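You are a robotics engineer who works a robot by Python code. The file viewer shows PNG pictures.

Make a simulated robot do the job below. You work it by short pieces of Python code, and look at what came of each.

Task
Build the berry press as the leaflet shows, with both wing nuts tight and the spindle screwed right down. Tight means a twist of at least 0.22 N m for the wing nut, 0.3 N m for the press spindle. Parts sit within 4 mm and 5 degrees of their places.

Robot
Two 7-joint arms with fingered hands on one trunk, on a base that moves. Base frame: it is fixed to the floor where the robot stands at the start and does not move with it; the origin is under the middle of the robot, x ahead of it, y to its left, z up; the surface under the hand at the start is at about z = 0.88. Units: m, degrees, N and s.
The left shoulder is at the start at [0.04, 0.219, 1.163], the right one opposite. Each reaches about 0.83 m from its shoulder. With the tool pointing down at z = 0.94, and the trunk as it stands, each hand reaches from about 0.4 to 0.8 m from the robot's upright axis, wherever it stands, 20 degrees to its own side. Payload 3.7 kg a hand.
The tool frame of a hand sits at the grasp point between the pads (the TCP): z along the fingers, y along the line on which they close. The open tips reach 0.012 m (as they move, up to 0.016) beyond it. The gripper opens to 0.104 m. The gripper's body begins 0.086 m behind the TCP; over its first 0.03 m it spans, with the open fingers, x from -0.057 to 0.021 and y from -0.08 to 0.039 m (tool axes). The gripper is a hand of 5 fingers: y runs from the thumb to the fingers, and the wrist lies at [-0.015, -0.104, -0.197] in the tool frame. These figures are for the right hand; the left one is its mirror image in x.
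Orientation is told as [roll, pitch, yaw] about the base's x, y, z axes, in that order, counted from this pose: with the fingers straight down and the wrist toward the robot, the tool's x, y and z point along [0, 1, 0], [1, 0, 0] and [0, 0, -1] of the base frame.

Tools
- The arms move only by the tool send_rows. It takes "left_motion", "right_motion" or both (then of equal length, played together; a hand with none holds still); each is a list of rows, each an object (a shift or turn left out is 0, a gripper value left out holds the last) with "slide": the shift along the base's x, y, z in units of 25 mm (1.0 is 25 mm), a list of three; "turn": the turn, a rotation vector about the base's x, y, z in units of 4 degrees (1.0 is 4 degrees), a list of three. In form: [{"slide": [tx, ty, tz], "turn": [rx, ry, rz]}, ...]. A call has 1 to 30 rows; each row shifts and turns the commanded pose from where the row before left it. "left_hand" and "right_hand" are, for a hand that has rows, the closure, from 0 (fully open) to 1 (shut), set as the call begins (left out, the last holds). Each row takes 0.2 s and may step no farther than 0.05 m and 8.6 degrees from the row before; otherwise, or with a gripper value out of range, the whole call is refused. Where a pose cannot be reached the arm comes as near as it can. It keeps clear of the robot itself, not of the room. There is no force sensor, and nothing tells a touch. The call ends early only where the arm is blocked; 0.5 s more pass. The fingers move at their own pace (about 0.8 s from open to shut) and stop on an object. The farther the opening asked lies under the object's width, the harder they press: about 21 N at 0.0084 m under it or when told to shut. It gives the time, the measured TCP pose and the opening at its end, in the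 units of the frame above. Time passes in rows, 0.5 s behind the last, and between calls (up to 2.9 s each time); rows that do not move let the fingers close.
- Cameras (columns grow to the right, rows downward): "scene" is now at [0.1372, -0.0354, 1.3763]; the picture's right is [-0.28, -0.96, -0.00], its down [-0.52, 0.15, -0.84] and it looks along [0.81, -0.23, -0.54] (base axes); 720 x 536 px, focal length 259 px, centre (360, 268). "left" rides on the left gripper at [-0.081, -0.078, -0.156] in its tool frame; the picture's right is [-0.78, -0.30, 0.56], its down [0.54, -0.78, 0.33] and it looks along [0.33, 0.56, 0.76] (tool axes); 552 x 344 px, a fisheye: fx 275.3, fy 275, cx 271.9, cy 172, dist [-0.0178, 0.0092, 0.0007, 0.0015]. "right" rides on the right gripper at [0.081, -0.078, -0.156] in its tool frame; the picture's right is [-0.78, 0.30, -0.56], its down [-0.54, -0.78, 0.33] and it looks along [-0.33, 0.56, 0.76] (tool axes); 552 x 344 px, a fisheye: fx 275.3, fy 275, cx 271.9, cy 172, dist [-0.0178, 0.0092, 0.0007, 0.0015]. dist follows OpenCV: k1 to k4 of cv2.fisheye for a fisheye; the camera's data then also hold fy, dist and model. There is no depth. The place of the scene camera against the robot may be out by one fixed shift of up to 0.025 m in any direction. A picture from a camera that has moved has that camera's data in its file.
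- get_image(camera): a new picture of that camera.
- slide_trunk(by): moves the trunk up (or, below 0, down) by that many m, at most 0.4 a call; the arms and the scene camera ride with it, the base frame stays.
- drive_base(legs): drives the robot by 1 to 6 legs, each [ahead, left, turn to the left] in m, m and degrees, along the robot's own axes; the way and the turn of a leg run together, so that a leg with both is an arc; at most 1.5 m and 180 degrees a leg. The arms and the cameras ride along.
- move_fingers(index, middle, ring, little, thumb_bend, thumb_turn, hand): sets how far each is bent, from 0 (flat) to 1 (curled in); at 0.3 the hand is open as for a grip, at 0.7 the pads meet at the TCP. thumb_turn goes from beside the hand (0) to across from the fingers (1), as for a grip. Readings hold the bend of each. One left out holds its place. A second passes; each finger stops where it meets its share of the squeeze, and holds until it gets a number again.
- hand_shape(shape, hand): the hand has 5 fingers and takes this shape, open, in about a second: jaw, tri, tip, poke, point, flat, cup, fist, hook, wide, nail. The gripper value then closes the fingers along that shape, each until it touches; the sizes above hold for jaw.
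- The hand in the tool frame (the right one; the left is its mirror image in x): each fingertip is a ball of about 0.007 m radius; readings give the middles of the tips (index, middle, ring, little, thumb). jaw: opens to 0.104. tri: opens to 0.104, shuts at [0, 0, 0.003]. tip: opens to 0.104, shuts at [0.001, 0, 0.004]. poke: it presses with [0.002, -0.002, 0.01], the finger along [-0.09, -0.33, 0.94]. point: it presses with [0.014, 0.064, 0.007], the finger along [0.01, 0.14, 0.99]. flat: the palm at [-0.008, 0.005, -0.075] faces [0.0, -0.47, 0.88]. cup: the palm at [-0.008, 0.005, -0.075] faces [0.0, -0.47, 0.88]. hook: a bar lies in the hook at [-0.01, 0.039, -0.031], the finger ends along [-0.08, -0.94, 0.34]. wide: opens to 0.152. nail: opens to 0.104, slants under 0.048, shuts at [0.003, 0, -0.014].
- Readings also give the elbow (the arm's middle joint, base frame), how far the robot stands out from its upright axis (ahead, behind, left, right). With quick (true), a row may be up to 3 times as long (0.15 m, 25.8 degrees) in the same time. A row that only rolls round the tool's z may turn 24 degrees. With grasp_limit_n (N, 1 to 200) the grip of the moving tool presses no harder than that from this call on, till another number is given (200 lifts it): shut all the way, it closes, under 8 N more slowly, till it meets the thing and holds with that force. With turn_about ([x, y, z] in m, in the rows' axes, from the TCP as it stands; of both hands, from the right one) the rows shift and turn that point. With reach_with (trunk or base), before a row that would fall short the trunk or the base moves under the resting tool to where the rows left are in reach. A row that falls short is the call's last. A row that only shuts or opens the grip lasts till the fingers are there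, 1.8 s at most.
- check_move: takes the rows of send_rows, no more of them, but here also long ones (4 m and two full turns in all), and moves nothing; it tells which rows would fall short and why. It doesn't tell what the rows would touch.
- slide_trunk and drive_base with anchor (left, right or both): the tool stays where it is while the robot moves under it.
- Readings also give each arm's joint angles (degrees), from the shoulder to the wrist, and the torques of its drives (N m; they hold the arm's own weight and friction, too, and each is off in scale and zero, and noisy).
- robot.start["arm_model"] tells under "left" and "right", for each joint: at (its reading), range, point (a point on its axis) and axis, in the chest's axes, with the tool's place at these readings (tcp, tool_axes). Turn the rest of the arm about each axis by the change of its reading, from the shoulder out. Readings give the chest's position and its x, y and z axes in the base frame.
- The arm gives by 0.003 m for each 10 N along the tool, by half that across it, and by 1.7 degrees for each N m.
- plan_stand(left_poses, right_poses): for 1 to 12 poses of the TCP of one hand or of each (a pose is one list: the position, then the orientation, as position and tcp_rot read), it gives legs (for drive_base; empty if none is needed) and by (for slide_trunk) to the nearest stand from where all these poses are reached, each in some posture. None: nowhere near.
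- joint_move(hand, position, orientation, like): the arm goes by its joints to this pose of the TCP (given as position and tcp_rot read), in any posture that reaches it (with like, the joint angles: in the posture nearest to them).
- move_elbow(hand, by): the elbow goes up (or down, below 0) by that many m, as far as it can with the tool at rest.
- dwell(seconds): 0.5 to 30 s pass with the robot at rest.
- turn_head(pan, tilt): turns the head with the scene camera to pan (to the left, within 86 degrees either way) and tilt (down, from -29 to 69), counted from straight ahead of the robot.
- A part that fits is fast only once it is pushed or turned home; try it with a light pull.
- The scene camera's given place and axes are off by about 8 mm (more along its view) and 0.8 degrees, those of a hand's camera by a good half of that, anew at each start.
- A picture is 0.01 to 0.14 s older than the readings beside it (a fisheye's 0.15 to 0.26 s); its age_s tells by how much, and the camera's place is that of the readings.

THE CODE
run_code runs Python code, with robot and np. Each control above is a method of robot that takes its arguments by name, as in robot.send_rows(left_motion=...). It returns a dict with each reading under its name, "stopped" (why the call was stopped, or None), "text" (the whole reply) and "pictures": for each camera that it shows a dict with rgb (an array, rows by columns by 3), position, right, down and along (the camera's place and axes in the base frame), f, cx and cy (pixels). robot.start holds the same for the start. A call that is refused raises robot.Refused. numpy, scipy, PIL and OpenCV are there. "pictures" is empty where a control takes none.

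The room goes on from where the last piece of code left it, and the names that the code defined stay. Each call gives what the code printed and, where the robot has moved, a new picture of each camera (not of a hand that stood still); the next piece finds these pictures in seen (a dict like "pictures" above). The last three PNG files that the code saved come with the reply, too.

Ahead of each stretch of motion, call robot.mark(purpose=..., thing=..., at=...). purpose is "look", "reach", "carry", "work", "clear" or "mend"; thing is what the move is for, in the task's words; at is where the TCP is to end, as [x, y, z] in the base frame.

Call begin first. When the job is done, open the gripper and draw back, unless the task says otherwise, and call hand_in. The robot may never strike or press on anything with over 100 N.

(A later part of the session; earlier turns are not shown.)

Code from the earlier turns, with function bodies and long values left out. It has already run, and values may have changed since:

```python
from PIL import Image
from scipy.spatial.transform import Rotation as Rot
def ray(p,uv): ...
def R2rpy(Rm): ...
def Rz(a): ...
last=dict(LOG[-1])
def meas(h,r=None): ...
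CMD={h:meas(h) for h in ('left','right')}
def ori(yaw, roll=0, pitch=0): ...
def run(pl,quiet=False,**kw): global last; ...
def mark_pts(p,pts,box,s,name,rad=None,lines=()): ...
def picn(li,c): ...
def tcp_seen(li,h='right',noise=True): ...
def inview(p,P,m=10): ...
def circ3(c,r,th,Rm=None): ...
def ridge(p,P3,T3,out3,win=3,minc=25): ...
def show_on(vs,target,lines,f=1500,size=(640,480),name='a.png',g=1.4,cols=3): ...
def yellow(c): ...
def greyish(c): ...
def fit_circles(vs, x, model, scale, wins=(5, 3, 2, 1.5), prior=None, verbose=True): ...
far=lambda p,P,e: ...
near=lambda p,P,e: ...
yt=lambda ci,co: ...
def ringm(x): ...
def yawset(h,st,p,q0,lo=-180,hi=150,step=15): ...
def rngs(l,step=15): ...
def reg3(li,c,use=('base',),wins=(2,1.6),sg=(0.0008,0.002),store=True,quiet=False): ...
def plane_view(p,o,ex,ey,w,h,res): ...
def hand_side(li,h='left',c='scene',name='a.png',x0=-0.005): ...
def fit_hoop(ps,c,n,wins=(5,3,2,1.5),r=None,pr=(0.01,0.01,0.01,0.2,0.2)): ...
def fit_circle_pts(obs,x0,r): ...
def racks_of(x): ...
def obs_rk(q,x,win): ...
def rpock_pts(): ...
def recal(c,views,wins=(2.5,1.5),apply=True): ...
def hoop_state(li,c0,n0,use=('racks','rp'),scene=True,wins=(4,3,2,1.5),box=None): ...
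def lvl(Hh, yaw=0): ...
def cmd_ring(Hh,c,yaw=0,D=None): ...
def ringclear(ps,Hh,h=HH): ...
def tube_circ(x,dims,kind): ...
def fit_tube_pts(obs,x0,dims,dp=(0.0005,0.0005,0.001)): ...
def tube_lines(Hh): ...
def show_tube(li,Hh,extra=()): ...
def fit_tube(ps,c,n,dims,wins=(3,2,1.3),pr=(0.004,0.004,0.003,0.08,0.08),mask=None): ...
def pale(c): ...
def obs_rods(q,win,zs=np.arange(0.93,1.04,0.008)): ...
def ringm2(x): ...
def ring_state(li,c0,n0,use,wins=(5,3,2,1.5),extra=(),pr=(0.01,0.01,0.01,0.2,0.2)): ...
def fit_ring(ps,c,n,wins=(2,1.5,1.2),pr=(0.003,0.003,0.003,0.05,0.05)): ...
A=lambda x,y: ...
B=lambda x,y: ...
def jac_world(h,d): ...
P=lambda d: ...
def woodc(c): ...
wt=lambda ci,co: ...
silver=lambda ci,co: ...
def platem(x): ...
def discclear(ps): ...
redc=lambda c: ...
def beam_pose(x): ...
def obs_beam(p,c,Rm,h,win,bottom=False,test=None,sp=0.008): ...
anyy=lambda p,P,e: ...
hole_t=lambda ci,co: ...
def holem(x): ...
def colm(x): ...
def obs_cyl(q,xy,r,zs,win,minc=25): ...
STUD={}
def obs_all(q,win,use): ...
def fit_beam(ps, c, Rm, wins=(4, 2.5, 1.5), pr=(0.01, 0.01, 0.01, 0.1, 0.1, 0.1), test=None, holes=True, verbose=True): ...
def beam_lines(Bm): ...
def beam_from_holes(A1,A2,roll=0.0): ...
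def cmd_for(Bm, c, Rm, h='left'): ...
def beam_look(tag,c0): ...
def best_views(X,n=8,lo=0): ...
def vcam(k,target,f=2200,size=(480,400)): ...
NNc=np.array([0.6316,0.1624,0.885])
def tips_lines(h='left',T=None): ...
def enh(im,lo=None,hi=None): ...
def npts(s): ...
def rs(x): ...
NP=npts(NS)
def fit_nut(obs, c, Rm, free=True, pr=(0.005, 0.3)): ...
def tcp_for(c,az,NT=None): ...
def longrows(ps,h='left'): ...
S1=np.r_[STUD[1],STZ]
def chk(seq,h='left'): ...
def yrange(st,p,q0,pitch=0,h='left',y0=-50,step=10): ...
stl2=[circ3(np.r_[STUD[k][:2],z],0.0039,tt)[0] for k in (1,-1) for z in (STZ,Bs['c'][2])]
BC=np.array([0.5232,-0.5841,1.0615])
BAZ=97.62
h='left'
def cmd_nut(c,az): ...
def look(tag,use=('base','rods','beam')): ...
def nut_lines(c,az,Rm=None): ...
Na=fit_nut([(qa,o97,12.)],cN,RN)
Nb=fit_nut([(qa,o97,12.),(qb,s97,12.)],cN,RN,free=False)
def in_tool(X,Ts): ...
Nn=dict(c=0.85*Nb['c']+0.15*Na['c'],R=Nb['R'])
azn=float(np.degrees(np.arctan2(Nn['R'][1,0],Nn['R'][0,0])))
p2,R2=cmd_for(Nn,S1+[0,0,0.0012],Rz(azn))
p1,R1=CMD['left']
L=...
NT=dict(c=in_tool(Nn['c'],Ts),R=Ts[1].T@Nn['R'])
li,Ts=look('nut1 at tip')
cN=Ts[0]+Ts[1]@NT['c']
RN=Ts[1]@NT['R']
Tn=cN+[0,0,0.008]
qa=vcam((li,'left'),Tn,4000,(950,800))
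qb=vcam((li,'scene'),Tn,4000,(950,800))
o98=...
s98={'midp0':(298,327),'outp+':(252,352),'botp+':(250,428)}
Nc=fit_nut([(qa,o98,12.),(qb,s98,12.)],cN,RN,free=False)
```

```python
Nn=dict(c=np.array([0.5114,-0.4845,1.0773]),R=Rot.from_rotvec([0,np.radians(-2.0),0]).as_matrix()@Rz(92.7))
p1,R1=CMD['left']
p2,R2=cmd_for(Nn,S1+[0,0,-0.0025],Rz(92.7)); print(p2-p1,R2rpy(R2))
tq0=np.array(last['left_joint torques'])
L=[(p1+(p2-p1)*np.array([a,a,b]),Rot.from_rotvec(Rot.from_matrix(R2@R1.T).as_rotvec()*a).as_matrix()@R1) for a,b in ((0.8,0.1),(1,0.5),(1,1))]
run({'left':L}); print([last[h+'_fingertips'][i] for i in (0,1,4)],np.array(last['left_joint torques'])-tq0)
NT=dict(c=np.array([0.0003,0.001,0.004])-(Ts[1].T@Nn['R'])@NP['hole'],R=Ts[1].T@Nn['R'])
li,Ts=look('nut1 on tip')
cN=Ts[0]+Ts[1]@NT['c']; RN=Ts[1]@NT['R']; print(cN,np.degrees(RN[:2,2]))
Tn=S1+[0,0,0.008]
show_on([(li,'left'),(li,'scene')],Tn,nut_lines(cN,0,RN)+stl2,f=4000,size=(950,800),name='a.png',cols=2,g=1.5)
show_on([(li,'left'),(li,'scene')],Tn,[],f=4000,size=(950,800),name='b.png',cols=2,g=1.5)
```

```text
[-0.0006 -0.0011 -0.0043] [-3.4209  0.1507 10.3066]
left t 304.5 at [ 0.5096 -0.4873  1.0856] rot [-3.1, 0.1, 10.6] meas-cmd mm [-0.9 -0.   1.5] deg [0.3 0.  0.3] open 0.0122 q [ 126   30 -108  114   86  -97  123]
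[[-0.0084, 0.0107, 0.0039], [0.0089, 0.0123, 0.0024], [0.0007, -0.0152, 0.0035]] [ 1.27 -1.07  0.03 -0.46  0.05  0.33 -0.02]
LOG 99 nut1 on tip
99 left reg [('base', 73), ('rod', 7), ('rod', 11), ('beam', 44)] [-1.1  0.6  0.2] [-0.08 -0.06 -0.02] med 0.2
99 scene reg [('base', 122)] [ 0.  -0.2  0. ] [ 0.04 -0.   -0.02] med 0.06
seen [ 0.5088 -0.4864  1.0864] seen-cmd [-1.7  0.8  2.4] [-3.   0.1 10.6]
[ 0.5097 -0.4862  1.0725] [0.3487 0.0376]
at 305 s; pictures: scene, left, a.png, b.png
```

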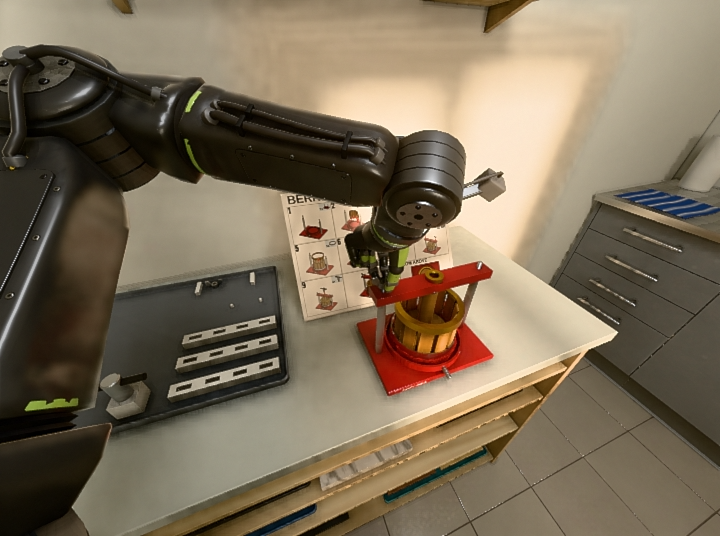

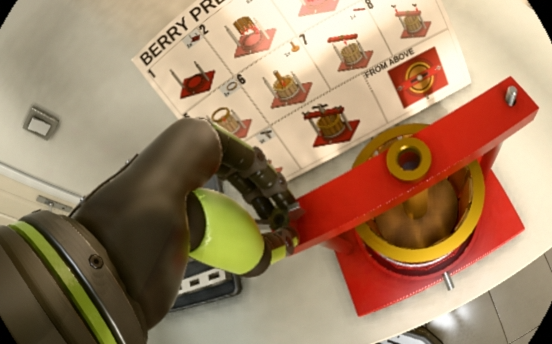

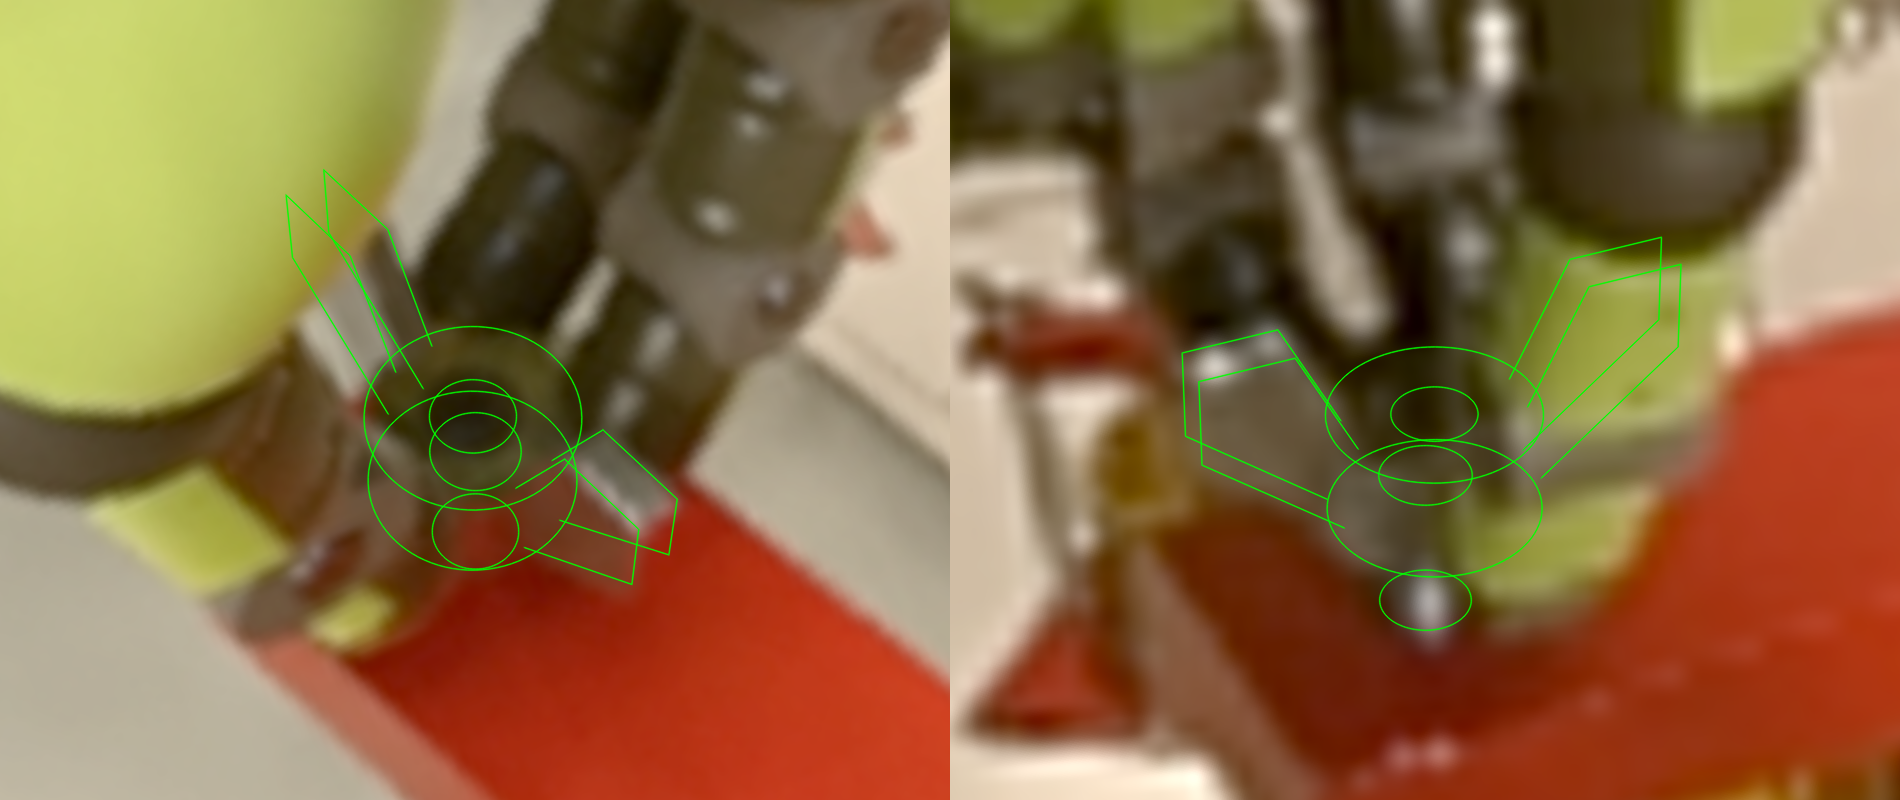

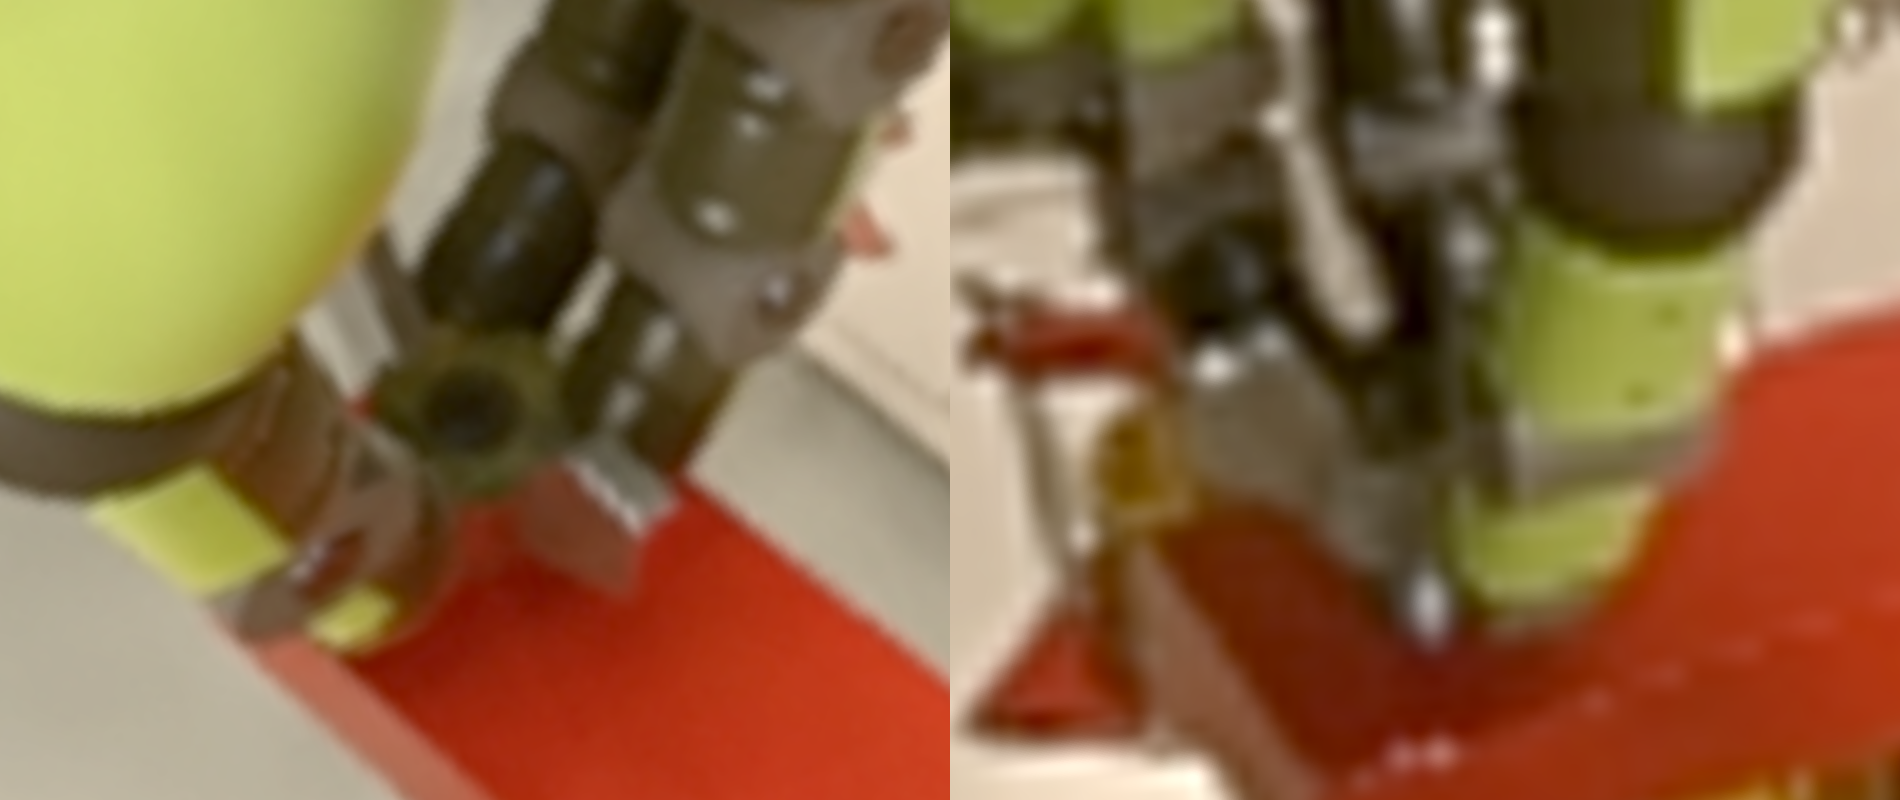

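```python
p1,R1=CMD['left']; tq0=np.array(last['left_joint torques']); z0=Ts[0][2]
def wrench(dt,h='left'):
    J=jac_world(h,last); w=np.linalg.lstsq((J.T*np.array([1,1,1,.1,.1,.1]))/np.array([.8,.8,.6,.4,.15,.12,.06])[:,None],dt/np.array([.8,.8,.6,.4,.15,.12,.06]),rcond=None)[0]*np.array([1,1,1,.1,.1,.1])
    F=np.linalg.lstsq(J[:3].T/np.array([.8,.8,.6,.4,.15,.12,.06])[:,None],dt/np.array([.8,.8,.6,.4,.15,.12,.06]),rcond=None)[0]
    return np.round(F,1),np.round(w,2)
L=[(p1+[0.0005,0.0003,-dz],R1) for dz in (0.0015,0.003)]
run({'left':L}); print([last[h+'_fingertips'][i] for i in (0,1,4)],np.array(last['left_joint torques'])-tq0,wrench(np.array(last['left_joint torques'])-tq0))
def nut_view(li,Ts,S=S1,name='a.png',both=True):
    cN=Ts[0]+Ts[1]@NT['c']; RN=Ts[1]@NT['R']; print('nut if fixed in the grip',np.round(cN,4),np.round(np.degrees(RN[:2,2]),1),'az',round(float(np.degrees(np.arctan2(RN[1,0],RN[0,0]))),1))
    Tn=S+[0,0,0.003]
    show_on([(li,'left'),(li,'scene')],Tn,nut_lines(cN,0,RN),f=3000,size=(720,560),name=name,cols=2,g=1.5); A=np.array(Image.open(name))
    show_on([(li,'left'),(li,'scene')],Tn,[],f=3000,size=(720,560),name=name,cols=2,g=1.5); B=np.array(Image.open(name))
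    Image.fromarray(np.vstack([A,B])).save(name)
li,Ts=look('nut1 lower'); nut_view(li,Ts)
```

```text
left t 305.4 at [ 0.5086 -0.4856  1.0826] rot [-3.2, 0.1, 10.4] meas-cmd mm [-2.4  1.4  1.5] deg [ 0.2 -0.   0.1] open 0.0122 q [ 126   30 -109  114   86  -96  123]
[[-0.0084, 0.0107, 0.0039], [0.0089, 0.0123, 0.0024], [0.0007, -0.0152, 0.0035]] [-1.45 -0.16  0.26  0.4  -0.06 -0.03  0.03] (array([ 0.6, -0.1, -1.2]), array([-0.79, -0.37, -1.91,  0.04, -0.4 ,  0.06]))
LOG 100 nut1 lower
100 left reg [('base', 75), ('rod', 8), ('rod', 11), ('beam', 45)] [-0.9  0.1 -0.5] [-0.04 -0.03 -0.08] med 0.18
100 scene reg [('base', 121)] [ 0.  -0.2  0.1] [ 0.04  0.   -0.01] med 0.06
seen [ 0.5087 -0.4861  1.0841] seen-cmd [-2.2  0.9  3.1] [-3.2  0.1 10.5]
nut if fixed in the grip [ 0.5096 -0.4858  1.0702] [0.3 0.2] az 92.8
at 305 s; pictures: scene, a.png
```

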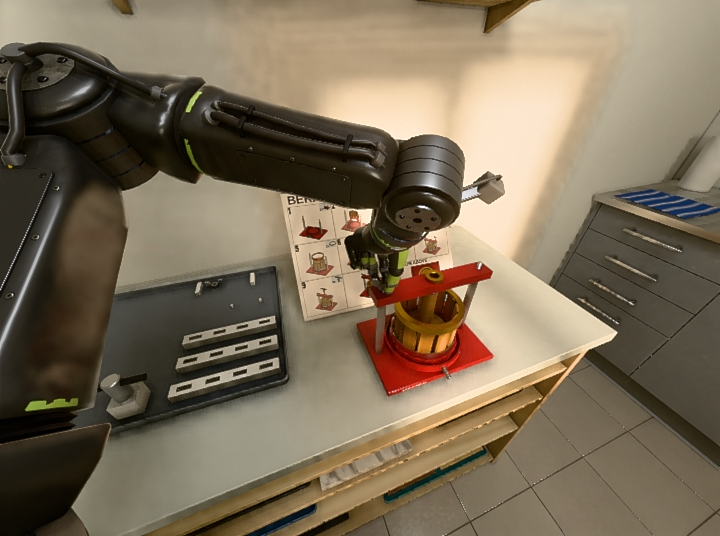

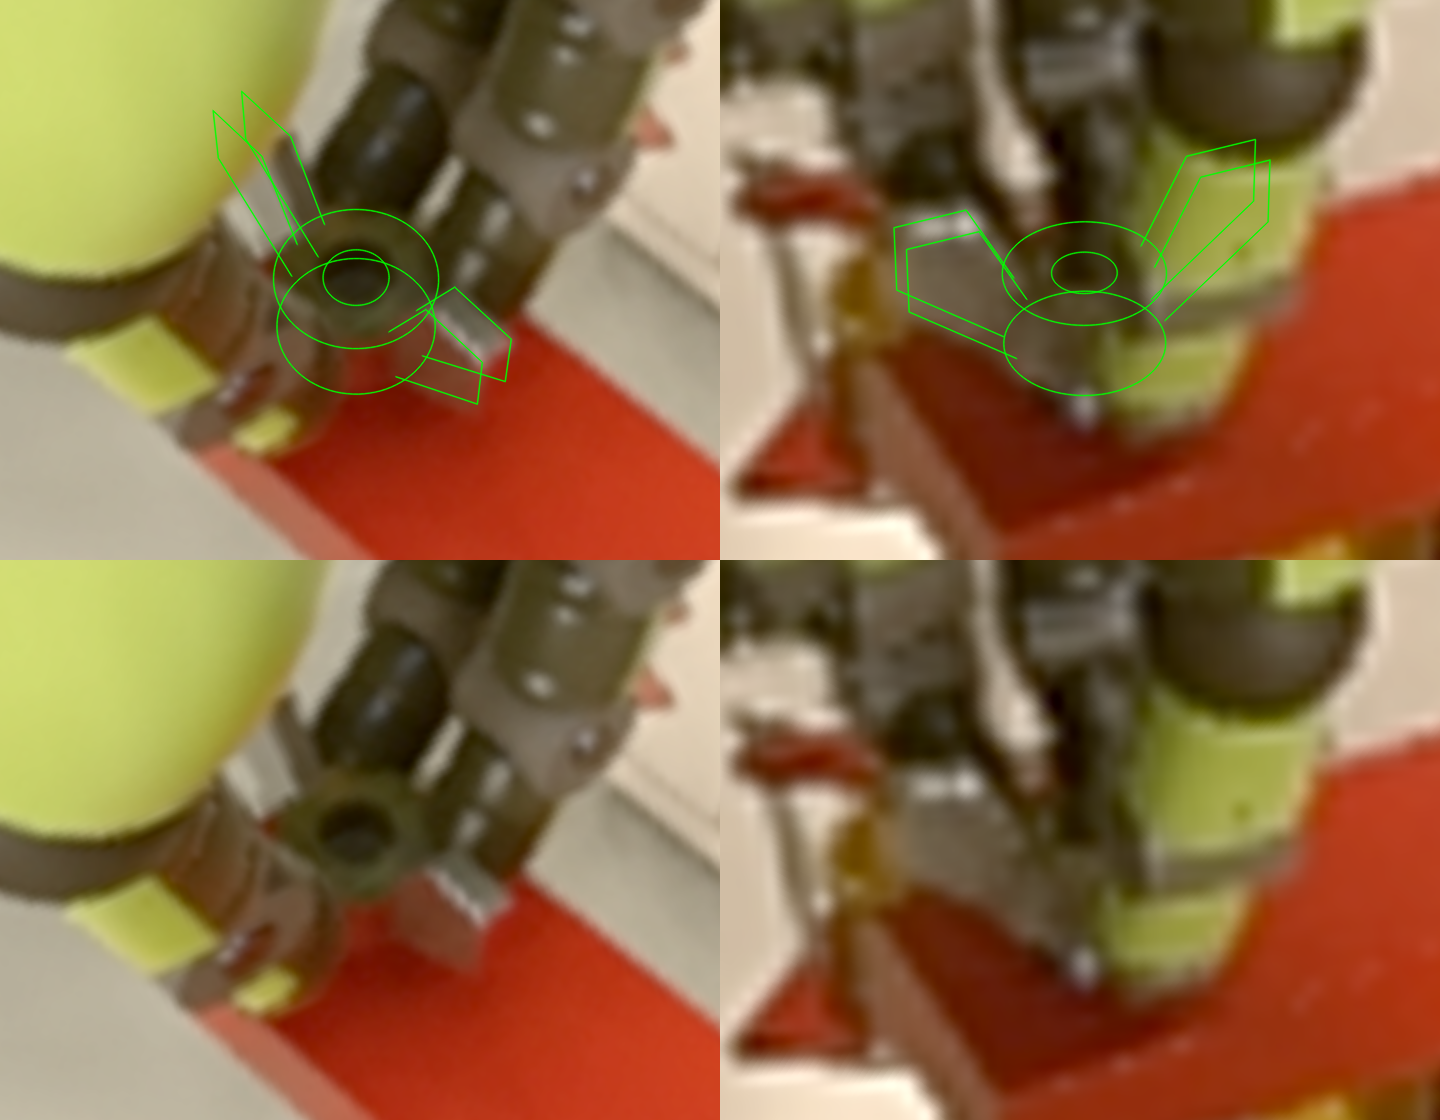

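```python
p1,R1=CMD['left']; tq1=np.array(last['left_joint torques'])
L=[(p1+[0.0004,0.0001,-dz],R1) for dz in (0.0015,0.003)]
run({'left':L}); print([last[h+'_fingertips'][i] for i in (0,1,4)],np.array(last['left_joint torques'])-tq0,wrench(np.array(last['left_joint torques'])-tq0))
li,Ts=look('nut1 lower 2'); nut_view(li,Ts)
```

```text
left t 306.2 at [ 0.5094 -0.4863  1.0803] rot [-3.2, 0.1, 10.5] meas-cmd mm [-2.   0.6  2.2] deg [ 0.2 -0.   0.2] open 0.0104 q [ 126   30 -109  114   86  -96  123]
[[-0.0084, 0.0107, 0.0039], [0.0089, 0.0123, 0.0024], [-0.0016, -0.0133, 0.0037]] [-1.61 -0.2  -0.38  0.11  0.14  0.04  0.01] (array([ 0.7, -0.1, -2.6]), array([ 0.36, -1.53, -2.57,  0.28, -0.05,  0.19]))
LOG 101 nut1 lower 2
101 left reg [('base', 74), ('rod', 8), ('rod', 11), ('beam', 45)] [-0.8 -0.2 -1.5] [-0.07  0.07 -0.09] med 0.22
101 scene reg [('base', 120)] [-0.  -0.2  0. ] [ 0.04  0.   -0.01] med 0.06
seen [ 0.5094 -0.4855  1.0814] seen-cmd [-2.   1.4  3.3] [-3.2  0.1 10.5]
nut if fixed in the grip [ 0.5103 -0.4853  1.0674] [0.3 0.2] az 92.8
at 306 s; pictures: scene, a.png
```

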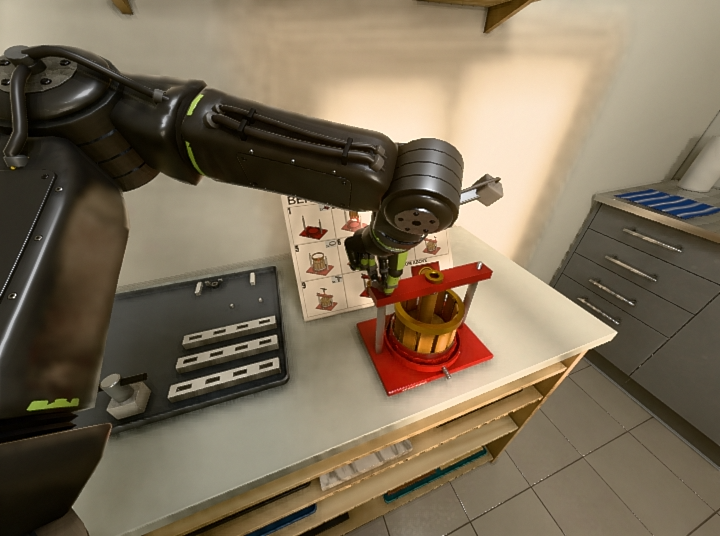

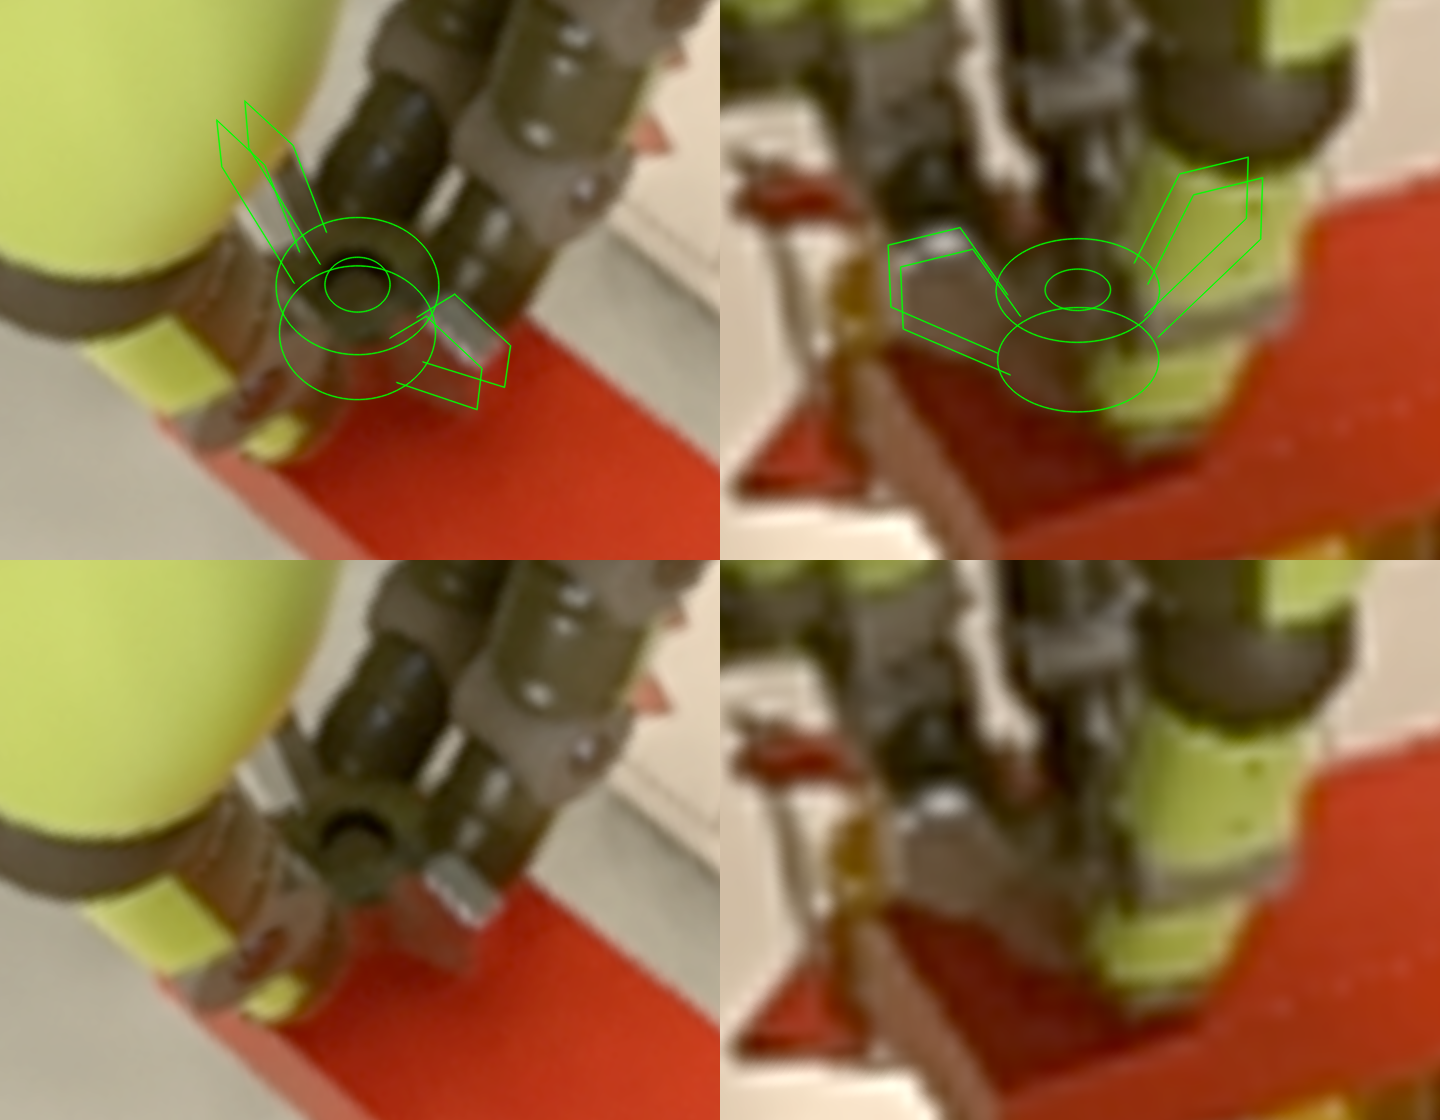

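```python
p1,R1=CMD['left']
L=[(p1+[0.0,0.0,-dz],R1) for dz in (0.0015,0.003)]
run({'left':L}); print([last[h+'_fingertips'][i] for i in (0,1,4)],np.array(last['left_joint torques'])-tq0,wrench(np.array(last['left_joint torques'])-tq0))
li,Ts=look('nut1 lower 3'); nut_view(li,Ts)
```

```text
left t 306.8 at [ 0.5099 -0.4872  1.0789] rot [-3.2, 0.0, 10.4] meas-cmd mm [-1.5 -0.3  3.8] deg [ 0.2 -0.1  0.1] open 0.0105 q [ 126   30 -109  114   86  -96  124]
[[-0.0083, 0.0101, 0.003], [0.0089, 0.0123, 0.0024], [-0.0016, -0.0133, 0.0037]] [-3.69 -0.53 -2.76  1.38  0.59  0.28  0.  ] (array([ 1.7, -0.5, -9.6]), array([  0.24,   0.13, -10.38,  -0.14,  -0.42,   0.  ]))
LOG 102 nut1 lower 3
102 left reg [('base', 76), ('rod', 8), ('rod', 10), ('beam', 45)] [-1.6 -0.4 -0.9] [-0.01 -0.04 -0.03] med 0.2
102 scene reg [('base', 121)] [ 0.  -0.2  0.1] [ 0.04 -0.   -0.01] med 0.06
seen [ 0.5091 -0.4859  1.0807] seen-cmd [-2.3  1.   5.7] [-3.2  0.  10.6]
nut if fixed in the grip [ 0.51   -0.4856  1.0668] [0.2 0.1] az 93.0
at 307 s; pictures: scene, a.png
```

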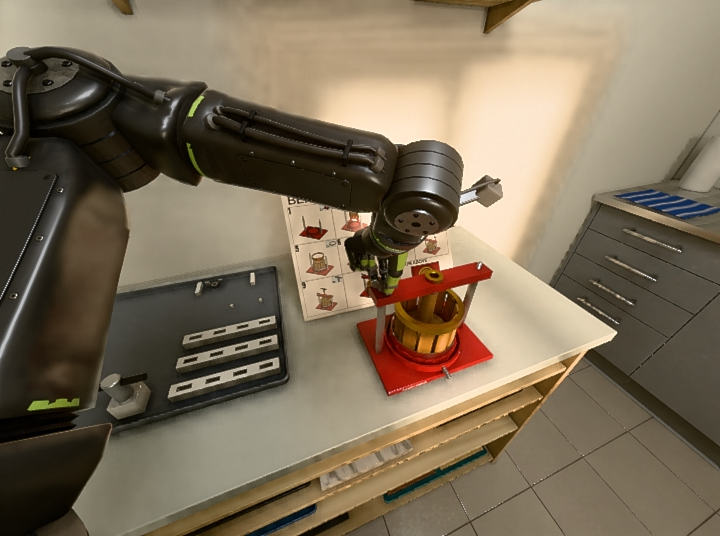

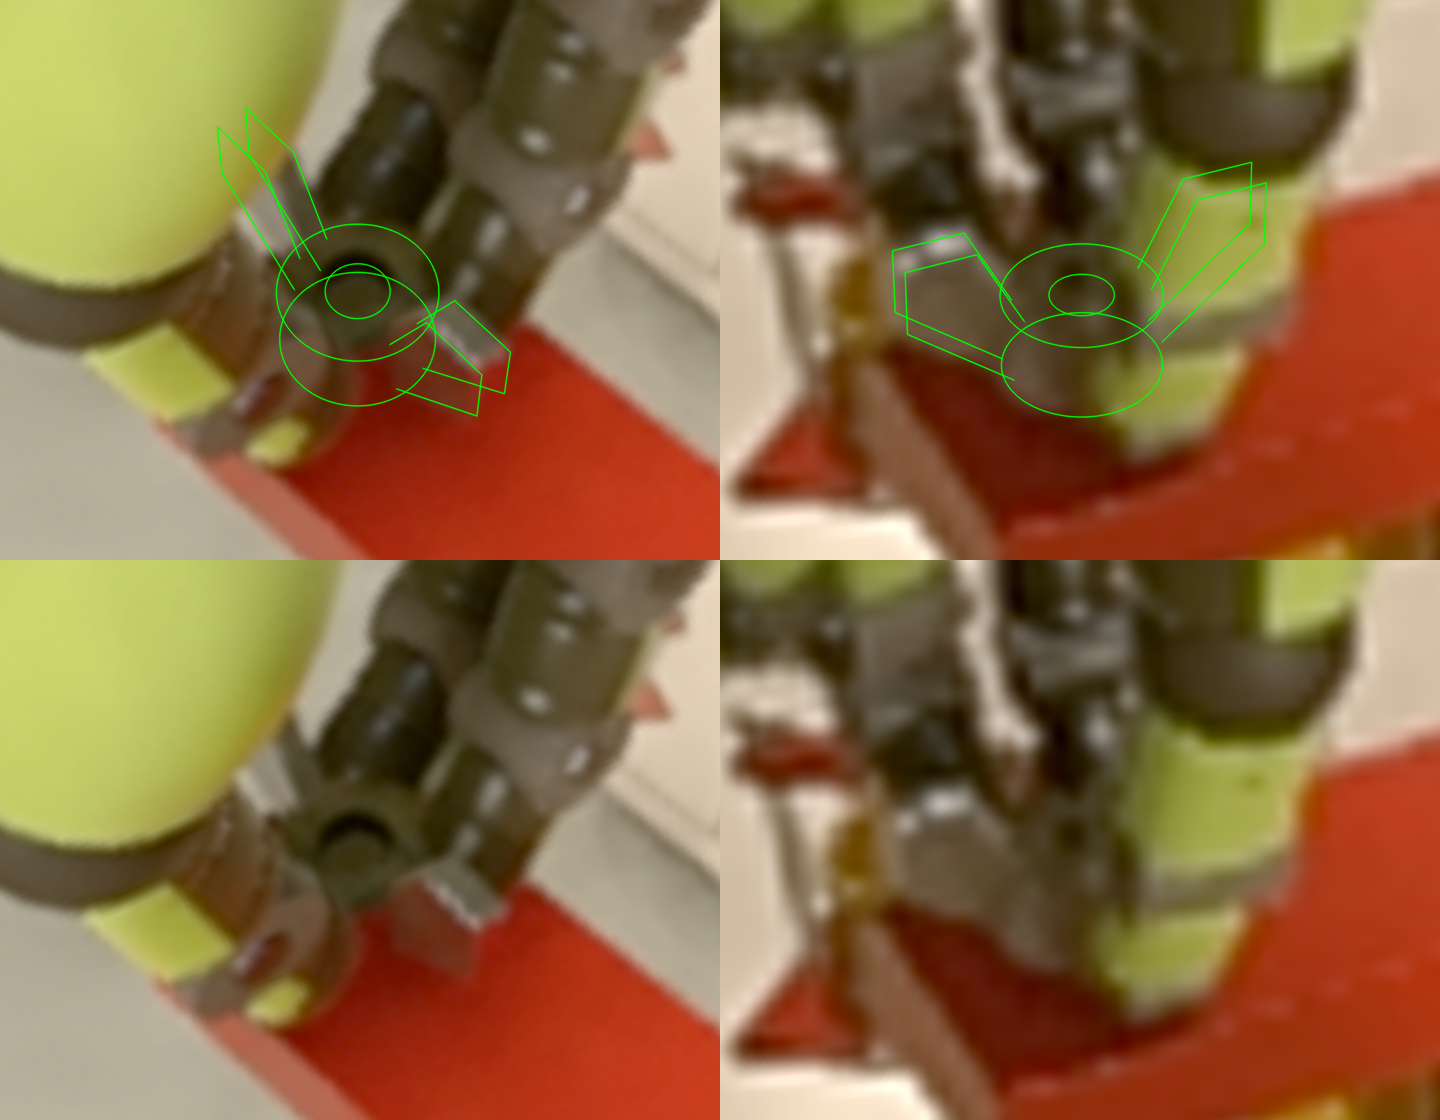

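```python
h='left'
p1,R1=CMD[h]; y1=R2rpy(R1)[2]
hubT=np.array([0.0003,0.001,0.004])
AX=(p1+R1@hubT)[:2].copy(); print('axis in command space',AX,AX-S1[:2])
def at_axis(AX,z,yaw,Rm=None,hub=hubT):
    Rm=ori(yaw) if Rm is None else Rm; o=Rm@hub
    return np.array([AX[0]-o[0],AX[1]-o[1],z]),Rm
z1=p1[2]
tilt=Rot.from_matrix(ori(y1).T@R1).as_rotvec()
ang=np.cumsum([4,7.5,12,16]+[17]*7+[13,8.5]); print(ang)
L=[]
for i,a in enumerate(ang):
    f=max(0,1-(i+1)/2); Rm=ori(y1-a)@Rot.from_rotvec(tilt*f).as_matrix()
    L.append(at_axis(AX,z1+0.0015*min(1,(i+1)/2)-0.001*a/180,0,Rm))
print(chk(L))
robot.mark(purpose='work',thing='wing nut',at=L[-1][0].tolist())
run({h:L}); print([last[h+'_fingertips'][i] for i in (0,1,4)],last['left_joint torques'])
li,Ts=look('nut1 half turn'); nut_view(li,Ts)
```

```text
axis in command space [ 0.5123 -0.4866] [ 0.0019 -0.001 ]
[  4.   11.5  23.5  39.5  56.5  73.5  90.5 107.5 124.5 141.5 158.5 171.5 180. ]
['every row is in reach']
left t 309.9 at [ 0.5116 -0.4852  1.0767] rot [0.1, -0.5, -169.6] meas-cmd mm [-1.7  1.   1.1] deg [-0.2  0.5  0.1] open 0.0099 q [ 100   34  -86   74  134 -102  -86]
[[-0.0088, 0.0105, 0.0039], [0.0088, 0.0111, 0.0031], [-0.002, -0.0131, 0.0029]] [14.17, -2.14, 5.93, -0.07, 0.36, 0.76, -0.08]
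LOG 103 nut1 half turn
103 left reg [('base', 16), ('rod', 1), ('rod', 8), ('rod', 1)] [-0.5  0.2 -0. ] [-0.03 -0.06  0.04] med 0.25
103 scene reg [('base', 132)] [ 0.  -0.2  0.1] [ 0.04  0.   -0.01] med 0.06
seen [ 0.5115 -0.4842  1.0787] seen-cmd [-1.7  2.   3.1] [   0.2   -0.5 -169.6]
nut if fixed in the grip [ 0.5106 -0.4853  1.0648] [-0.3  3.2] az -87.2
at 310 s; pictures: scene, left, a.png
```

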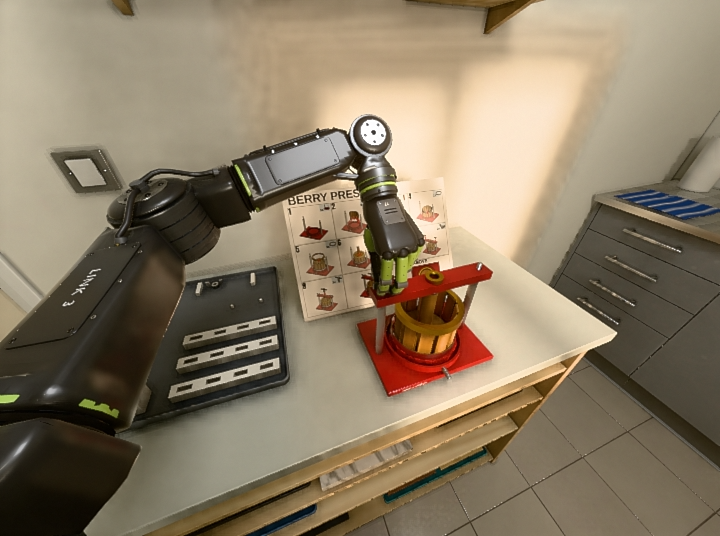

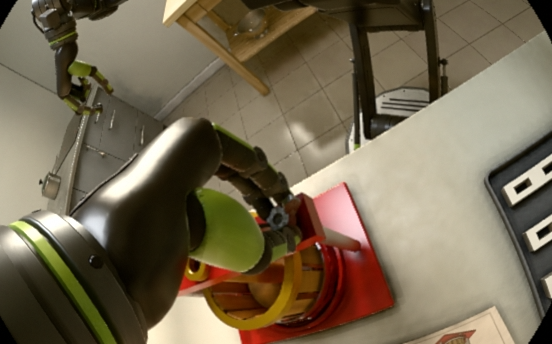

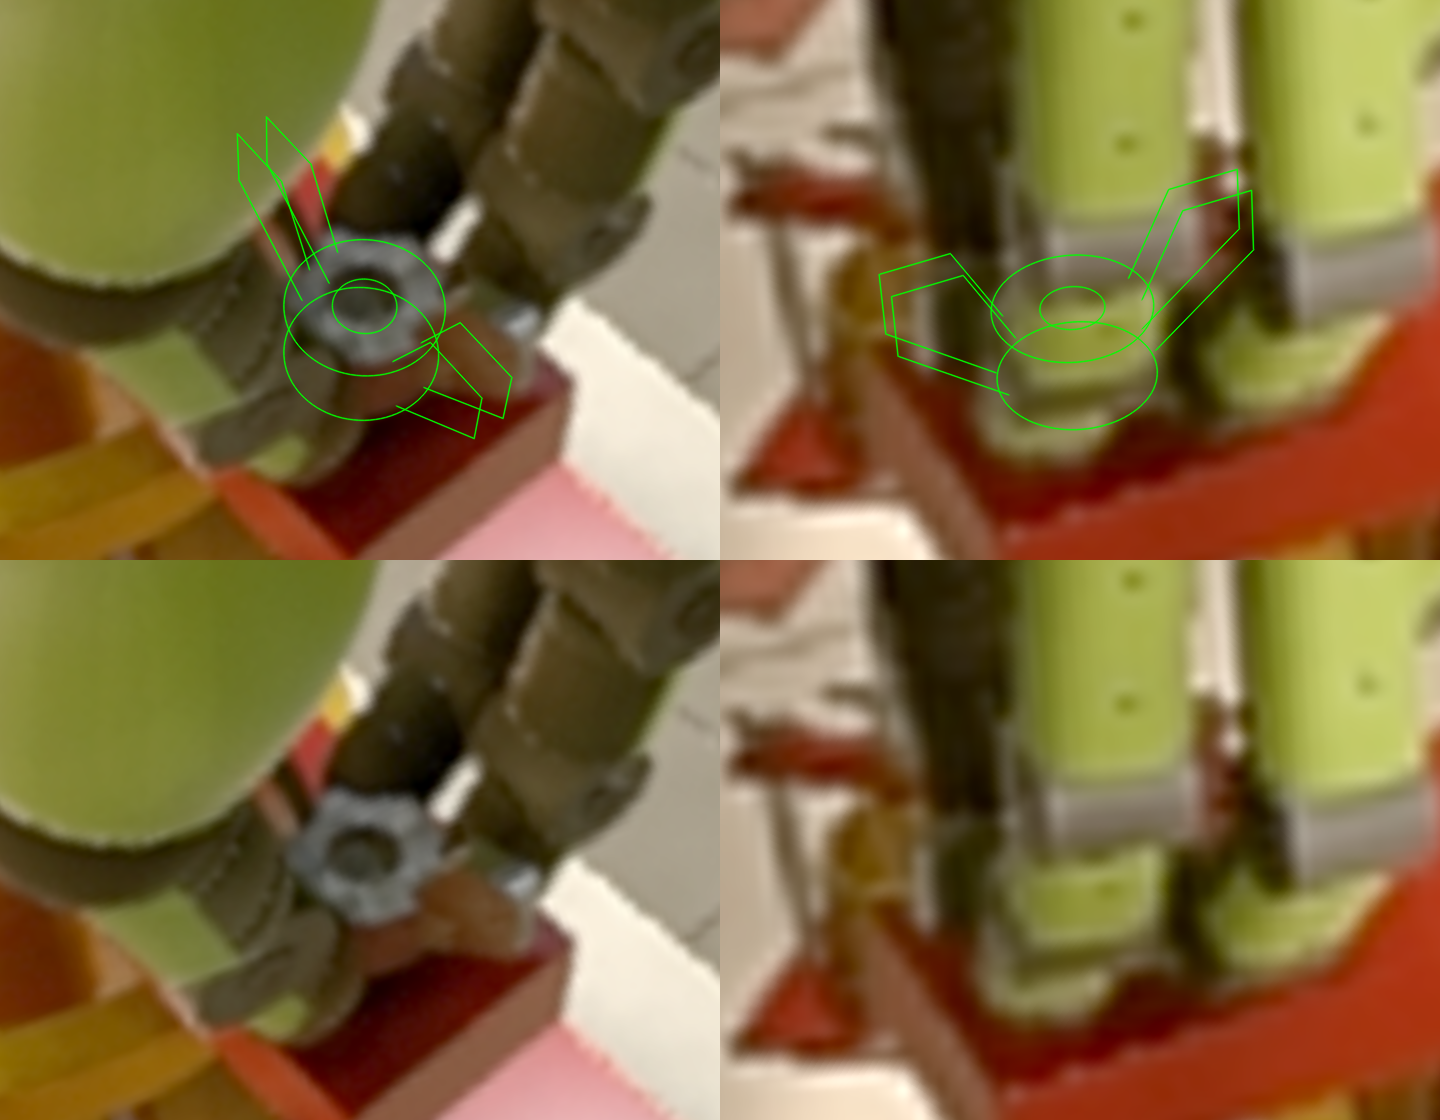

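```python
ims=[]
for k in (100,101,102,103):
    q=vcam((k,'left'),S1+[0,0,0.001],8000,(470,470)); ims.append(enh(q['rgb'],5,120))
Image.fromarray(np.hstack(ims)).save('a.png')
```

```text
at 310 s; pictures: a.png
```

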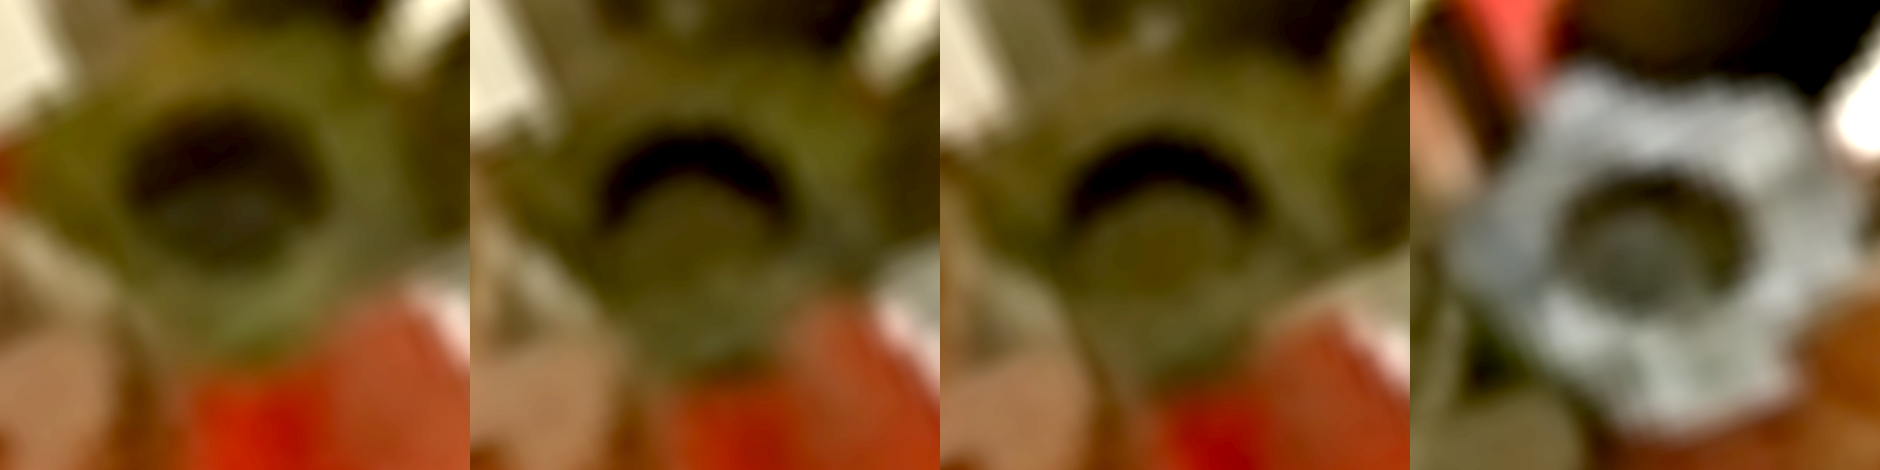

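```python
r=robot.get_image(camera='left'); print([k for k in r])
TT=[]
for i in range(6):
    r=robot.check_move(left_motion=[{'slide':[0,0,0]}])
    TT.append(r.get('left_joint torques')); 
print(TT, r.get('clock'))
J=jac_world('left',last); print(np.round(J,3))
```

```text
['stopped', 'text', 'taken', 'pictures']
[None, None, None, None, None, None] None
[[ 0.071  0.282 -0.044 -0.247 -0.187  0.019 -0.018]
 [-0.047  0.281 -0.129  0.034 -0.028 -0.22   0.033]
 [ 0.413  0.014  0.294 -0.043  0.102 -0.004  0.009]
 [-0.555 -0.149 -0.989  0.148 -0.25  -0.791  0.597]
 [-0.832  0.101 -0.004 -0.168  0.947 -0.08   0.115]
 [ 0.001  0.984 -0.149 -0.975 -0.201  0.607  0.794]]
at 310 s; pictures: scene
```

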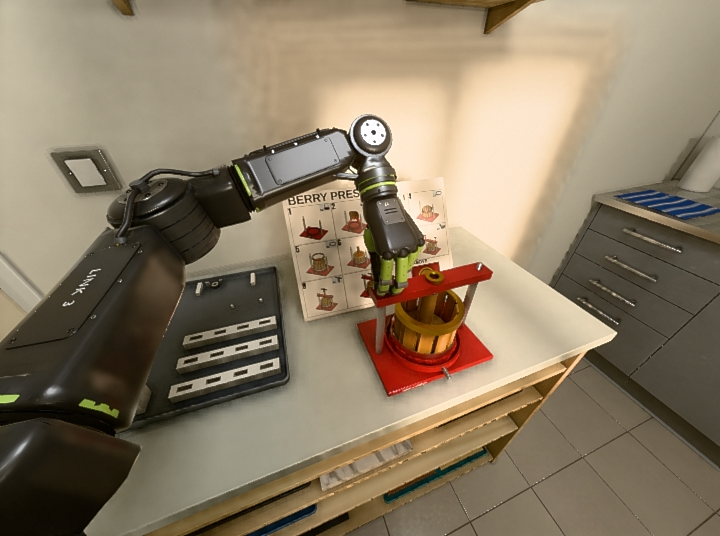

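```python
h='left'
def sweep(a,top=20):
    # cumulative angles of a smooth roll by a degrees
    n=int(np.ceil(abs(a)/top))+2; w=np.ones(n); w[0]=w[-1]=0.3; w[1]=w[-2]=0.75
    return np.cumsum(w)/w.sum()*a
def back(AX,z,y1,c=0.47,top=23,hub=np.zeros(3)):
    p0,R0_=CMD['left']; y0=YAW[0]
    L=[CMD['left']]+[at_axis(AX,z,y0+a,hub=hub) for a in sweep(y1-y0,top)]
    return L
def stroke(AX,z0,z1,y1,wait=2,top=18):
    y0=YAW[0]; A=sweep(y1-y0,top)
    return [at_axis(AX,z0,y0)]*wait+[at_axis(AX,z0+(z1-z0)*a/A[-1],y0+a) for a in A]
YAW=[-169.6]
AX=np.array([0.5124,-0.4868])
Lb=back(AX,1.0758,15.,hub=hubT); print(len(Lb),chk(Lb))
```

```text
12 ['every row is in reach']
at 310 s; pictures: scene
```

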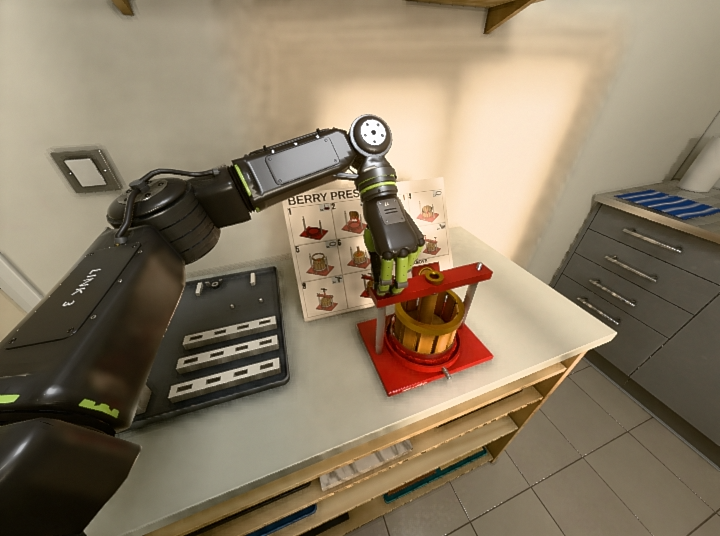

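```python
run({h:Lb},left_hand=0.47); YAW[0]=15.
print([last[h+'_fingertips'][i] for i in (0,1,4)],last['left_joint torques'])
li,Ts=look('nut1 back 1')
def nut_at(li,S,z,az,name='a.png'):
    Tn=np.r_[S[:2],1.076]; c=np.r_[S[:2],z]
    show_on([(li,'left'),(li,'scene')],Tn,nut_lines(c,az),f=3600,size=(800,560),name=name,cols=2,g=1.5); A=np.array(Image.open(name))
    show_on([(li,'left'),(li,'scene')],Tn,[],f=3600,size=(800,560),name=name,cols=2,g=1.5); B=np.array(Image.open(name))
    Image.fromarray(np.vstack([A,B])).save(name)
nut_at(li,S1,1.0663,115)
```

```text
left t 313.8 at [ 0.5109 -0.4867  1.0765] rot [0.0, -0.1, 15.1] meas-cmd mm [-0.6  0.6  0.7] deg [ 0.  -0.1  0.1] open 0.0555 q [ 127   26 -111  110   90  -98  125]
[[-0.009, 0.0347, 0.0039], [0.0079, 0.035, 0.0037], [0.0009, -0.0351, 0.003]] [12.6, -1.34, 5.77, -3.41, -0.49, -0.34, -0.02]
LOG 104 nut1 back 1
104 left reg [('base', 63), ('rod', 8), ('rod', 3), ('beam', 26)] [-0.7  1.1 -0.2] [ 0.02 -0.07  0.01] med 0.35
104 scene reg [('base', 118)] [ 0.1 -0.2  0.1] [ 0.04  0.01 -0.01] med 0.06
seen [ 0.509  -0.4873  1.0769] seen-cmd [-2.5  0.   1.1] [-0.  -0.3 15.1]
at 314 s; pictures: scene, left, a.png
```

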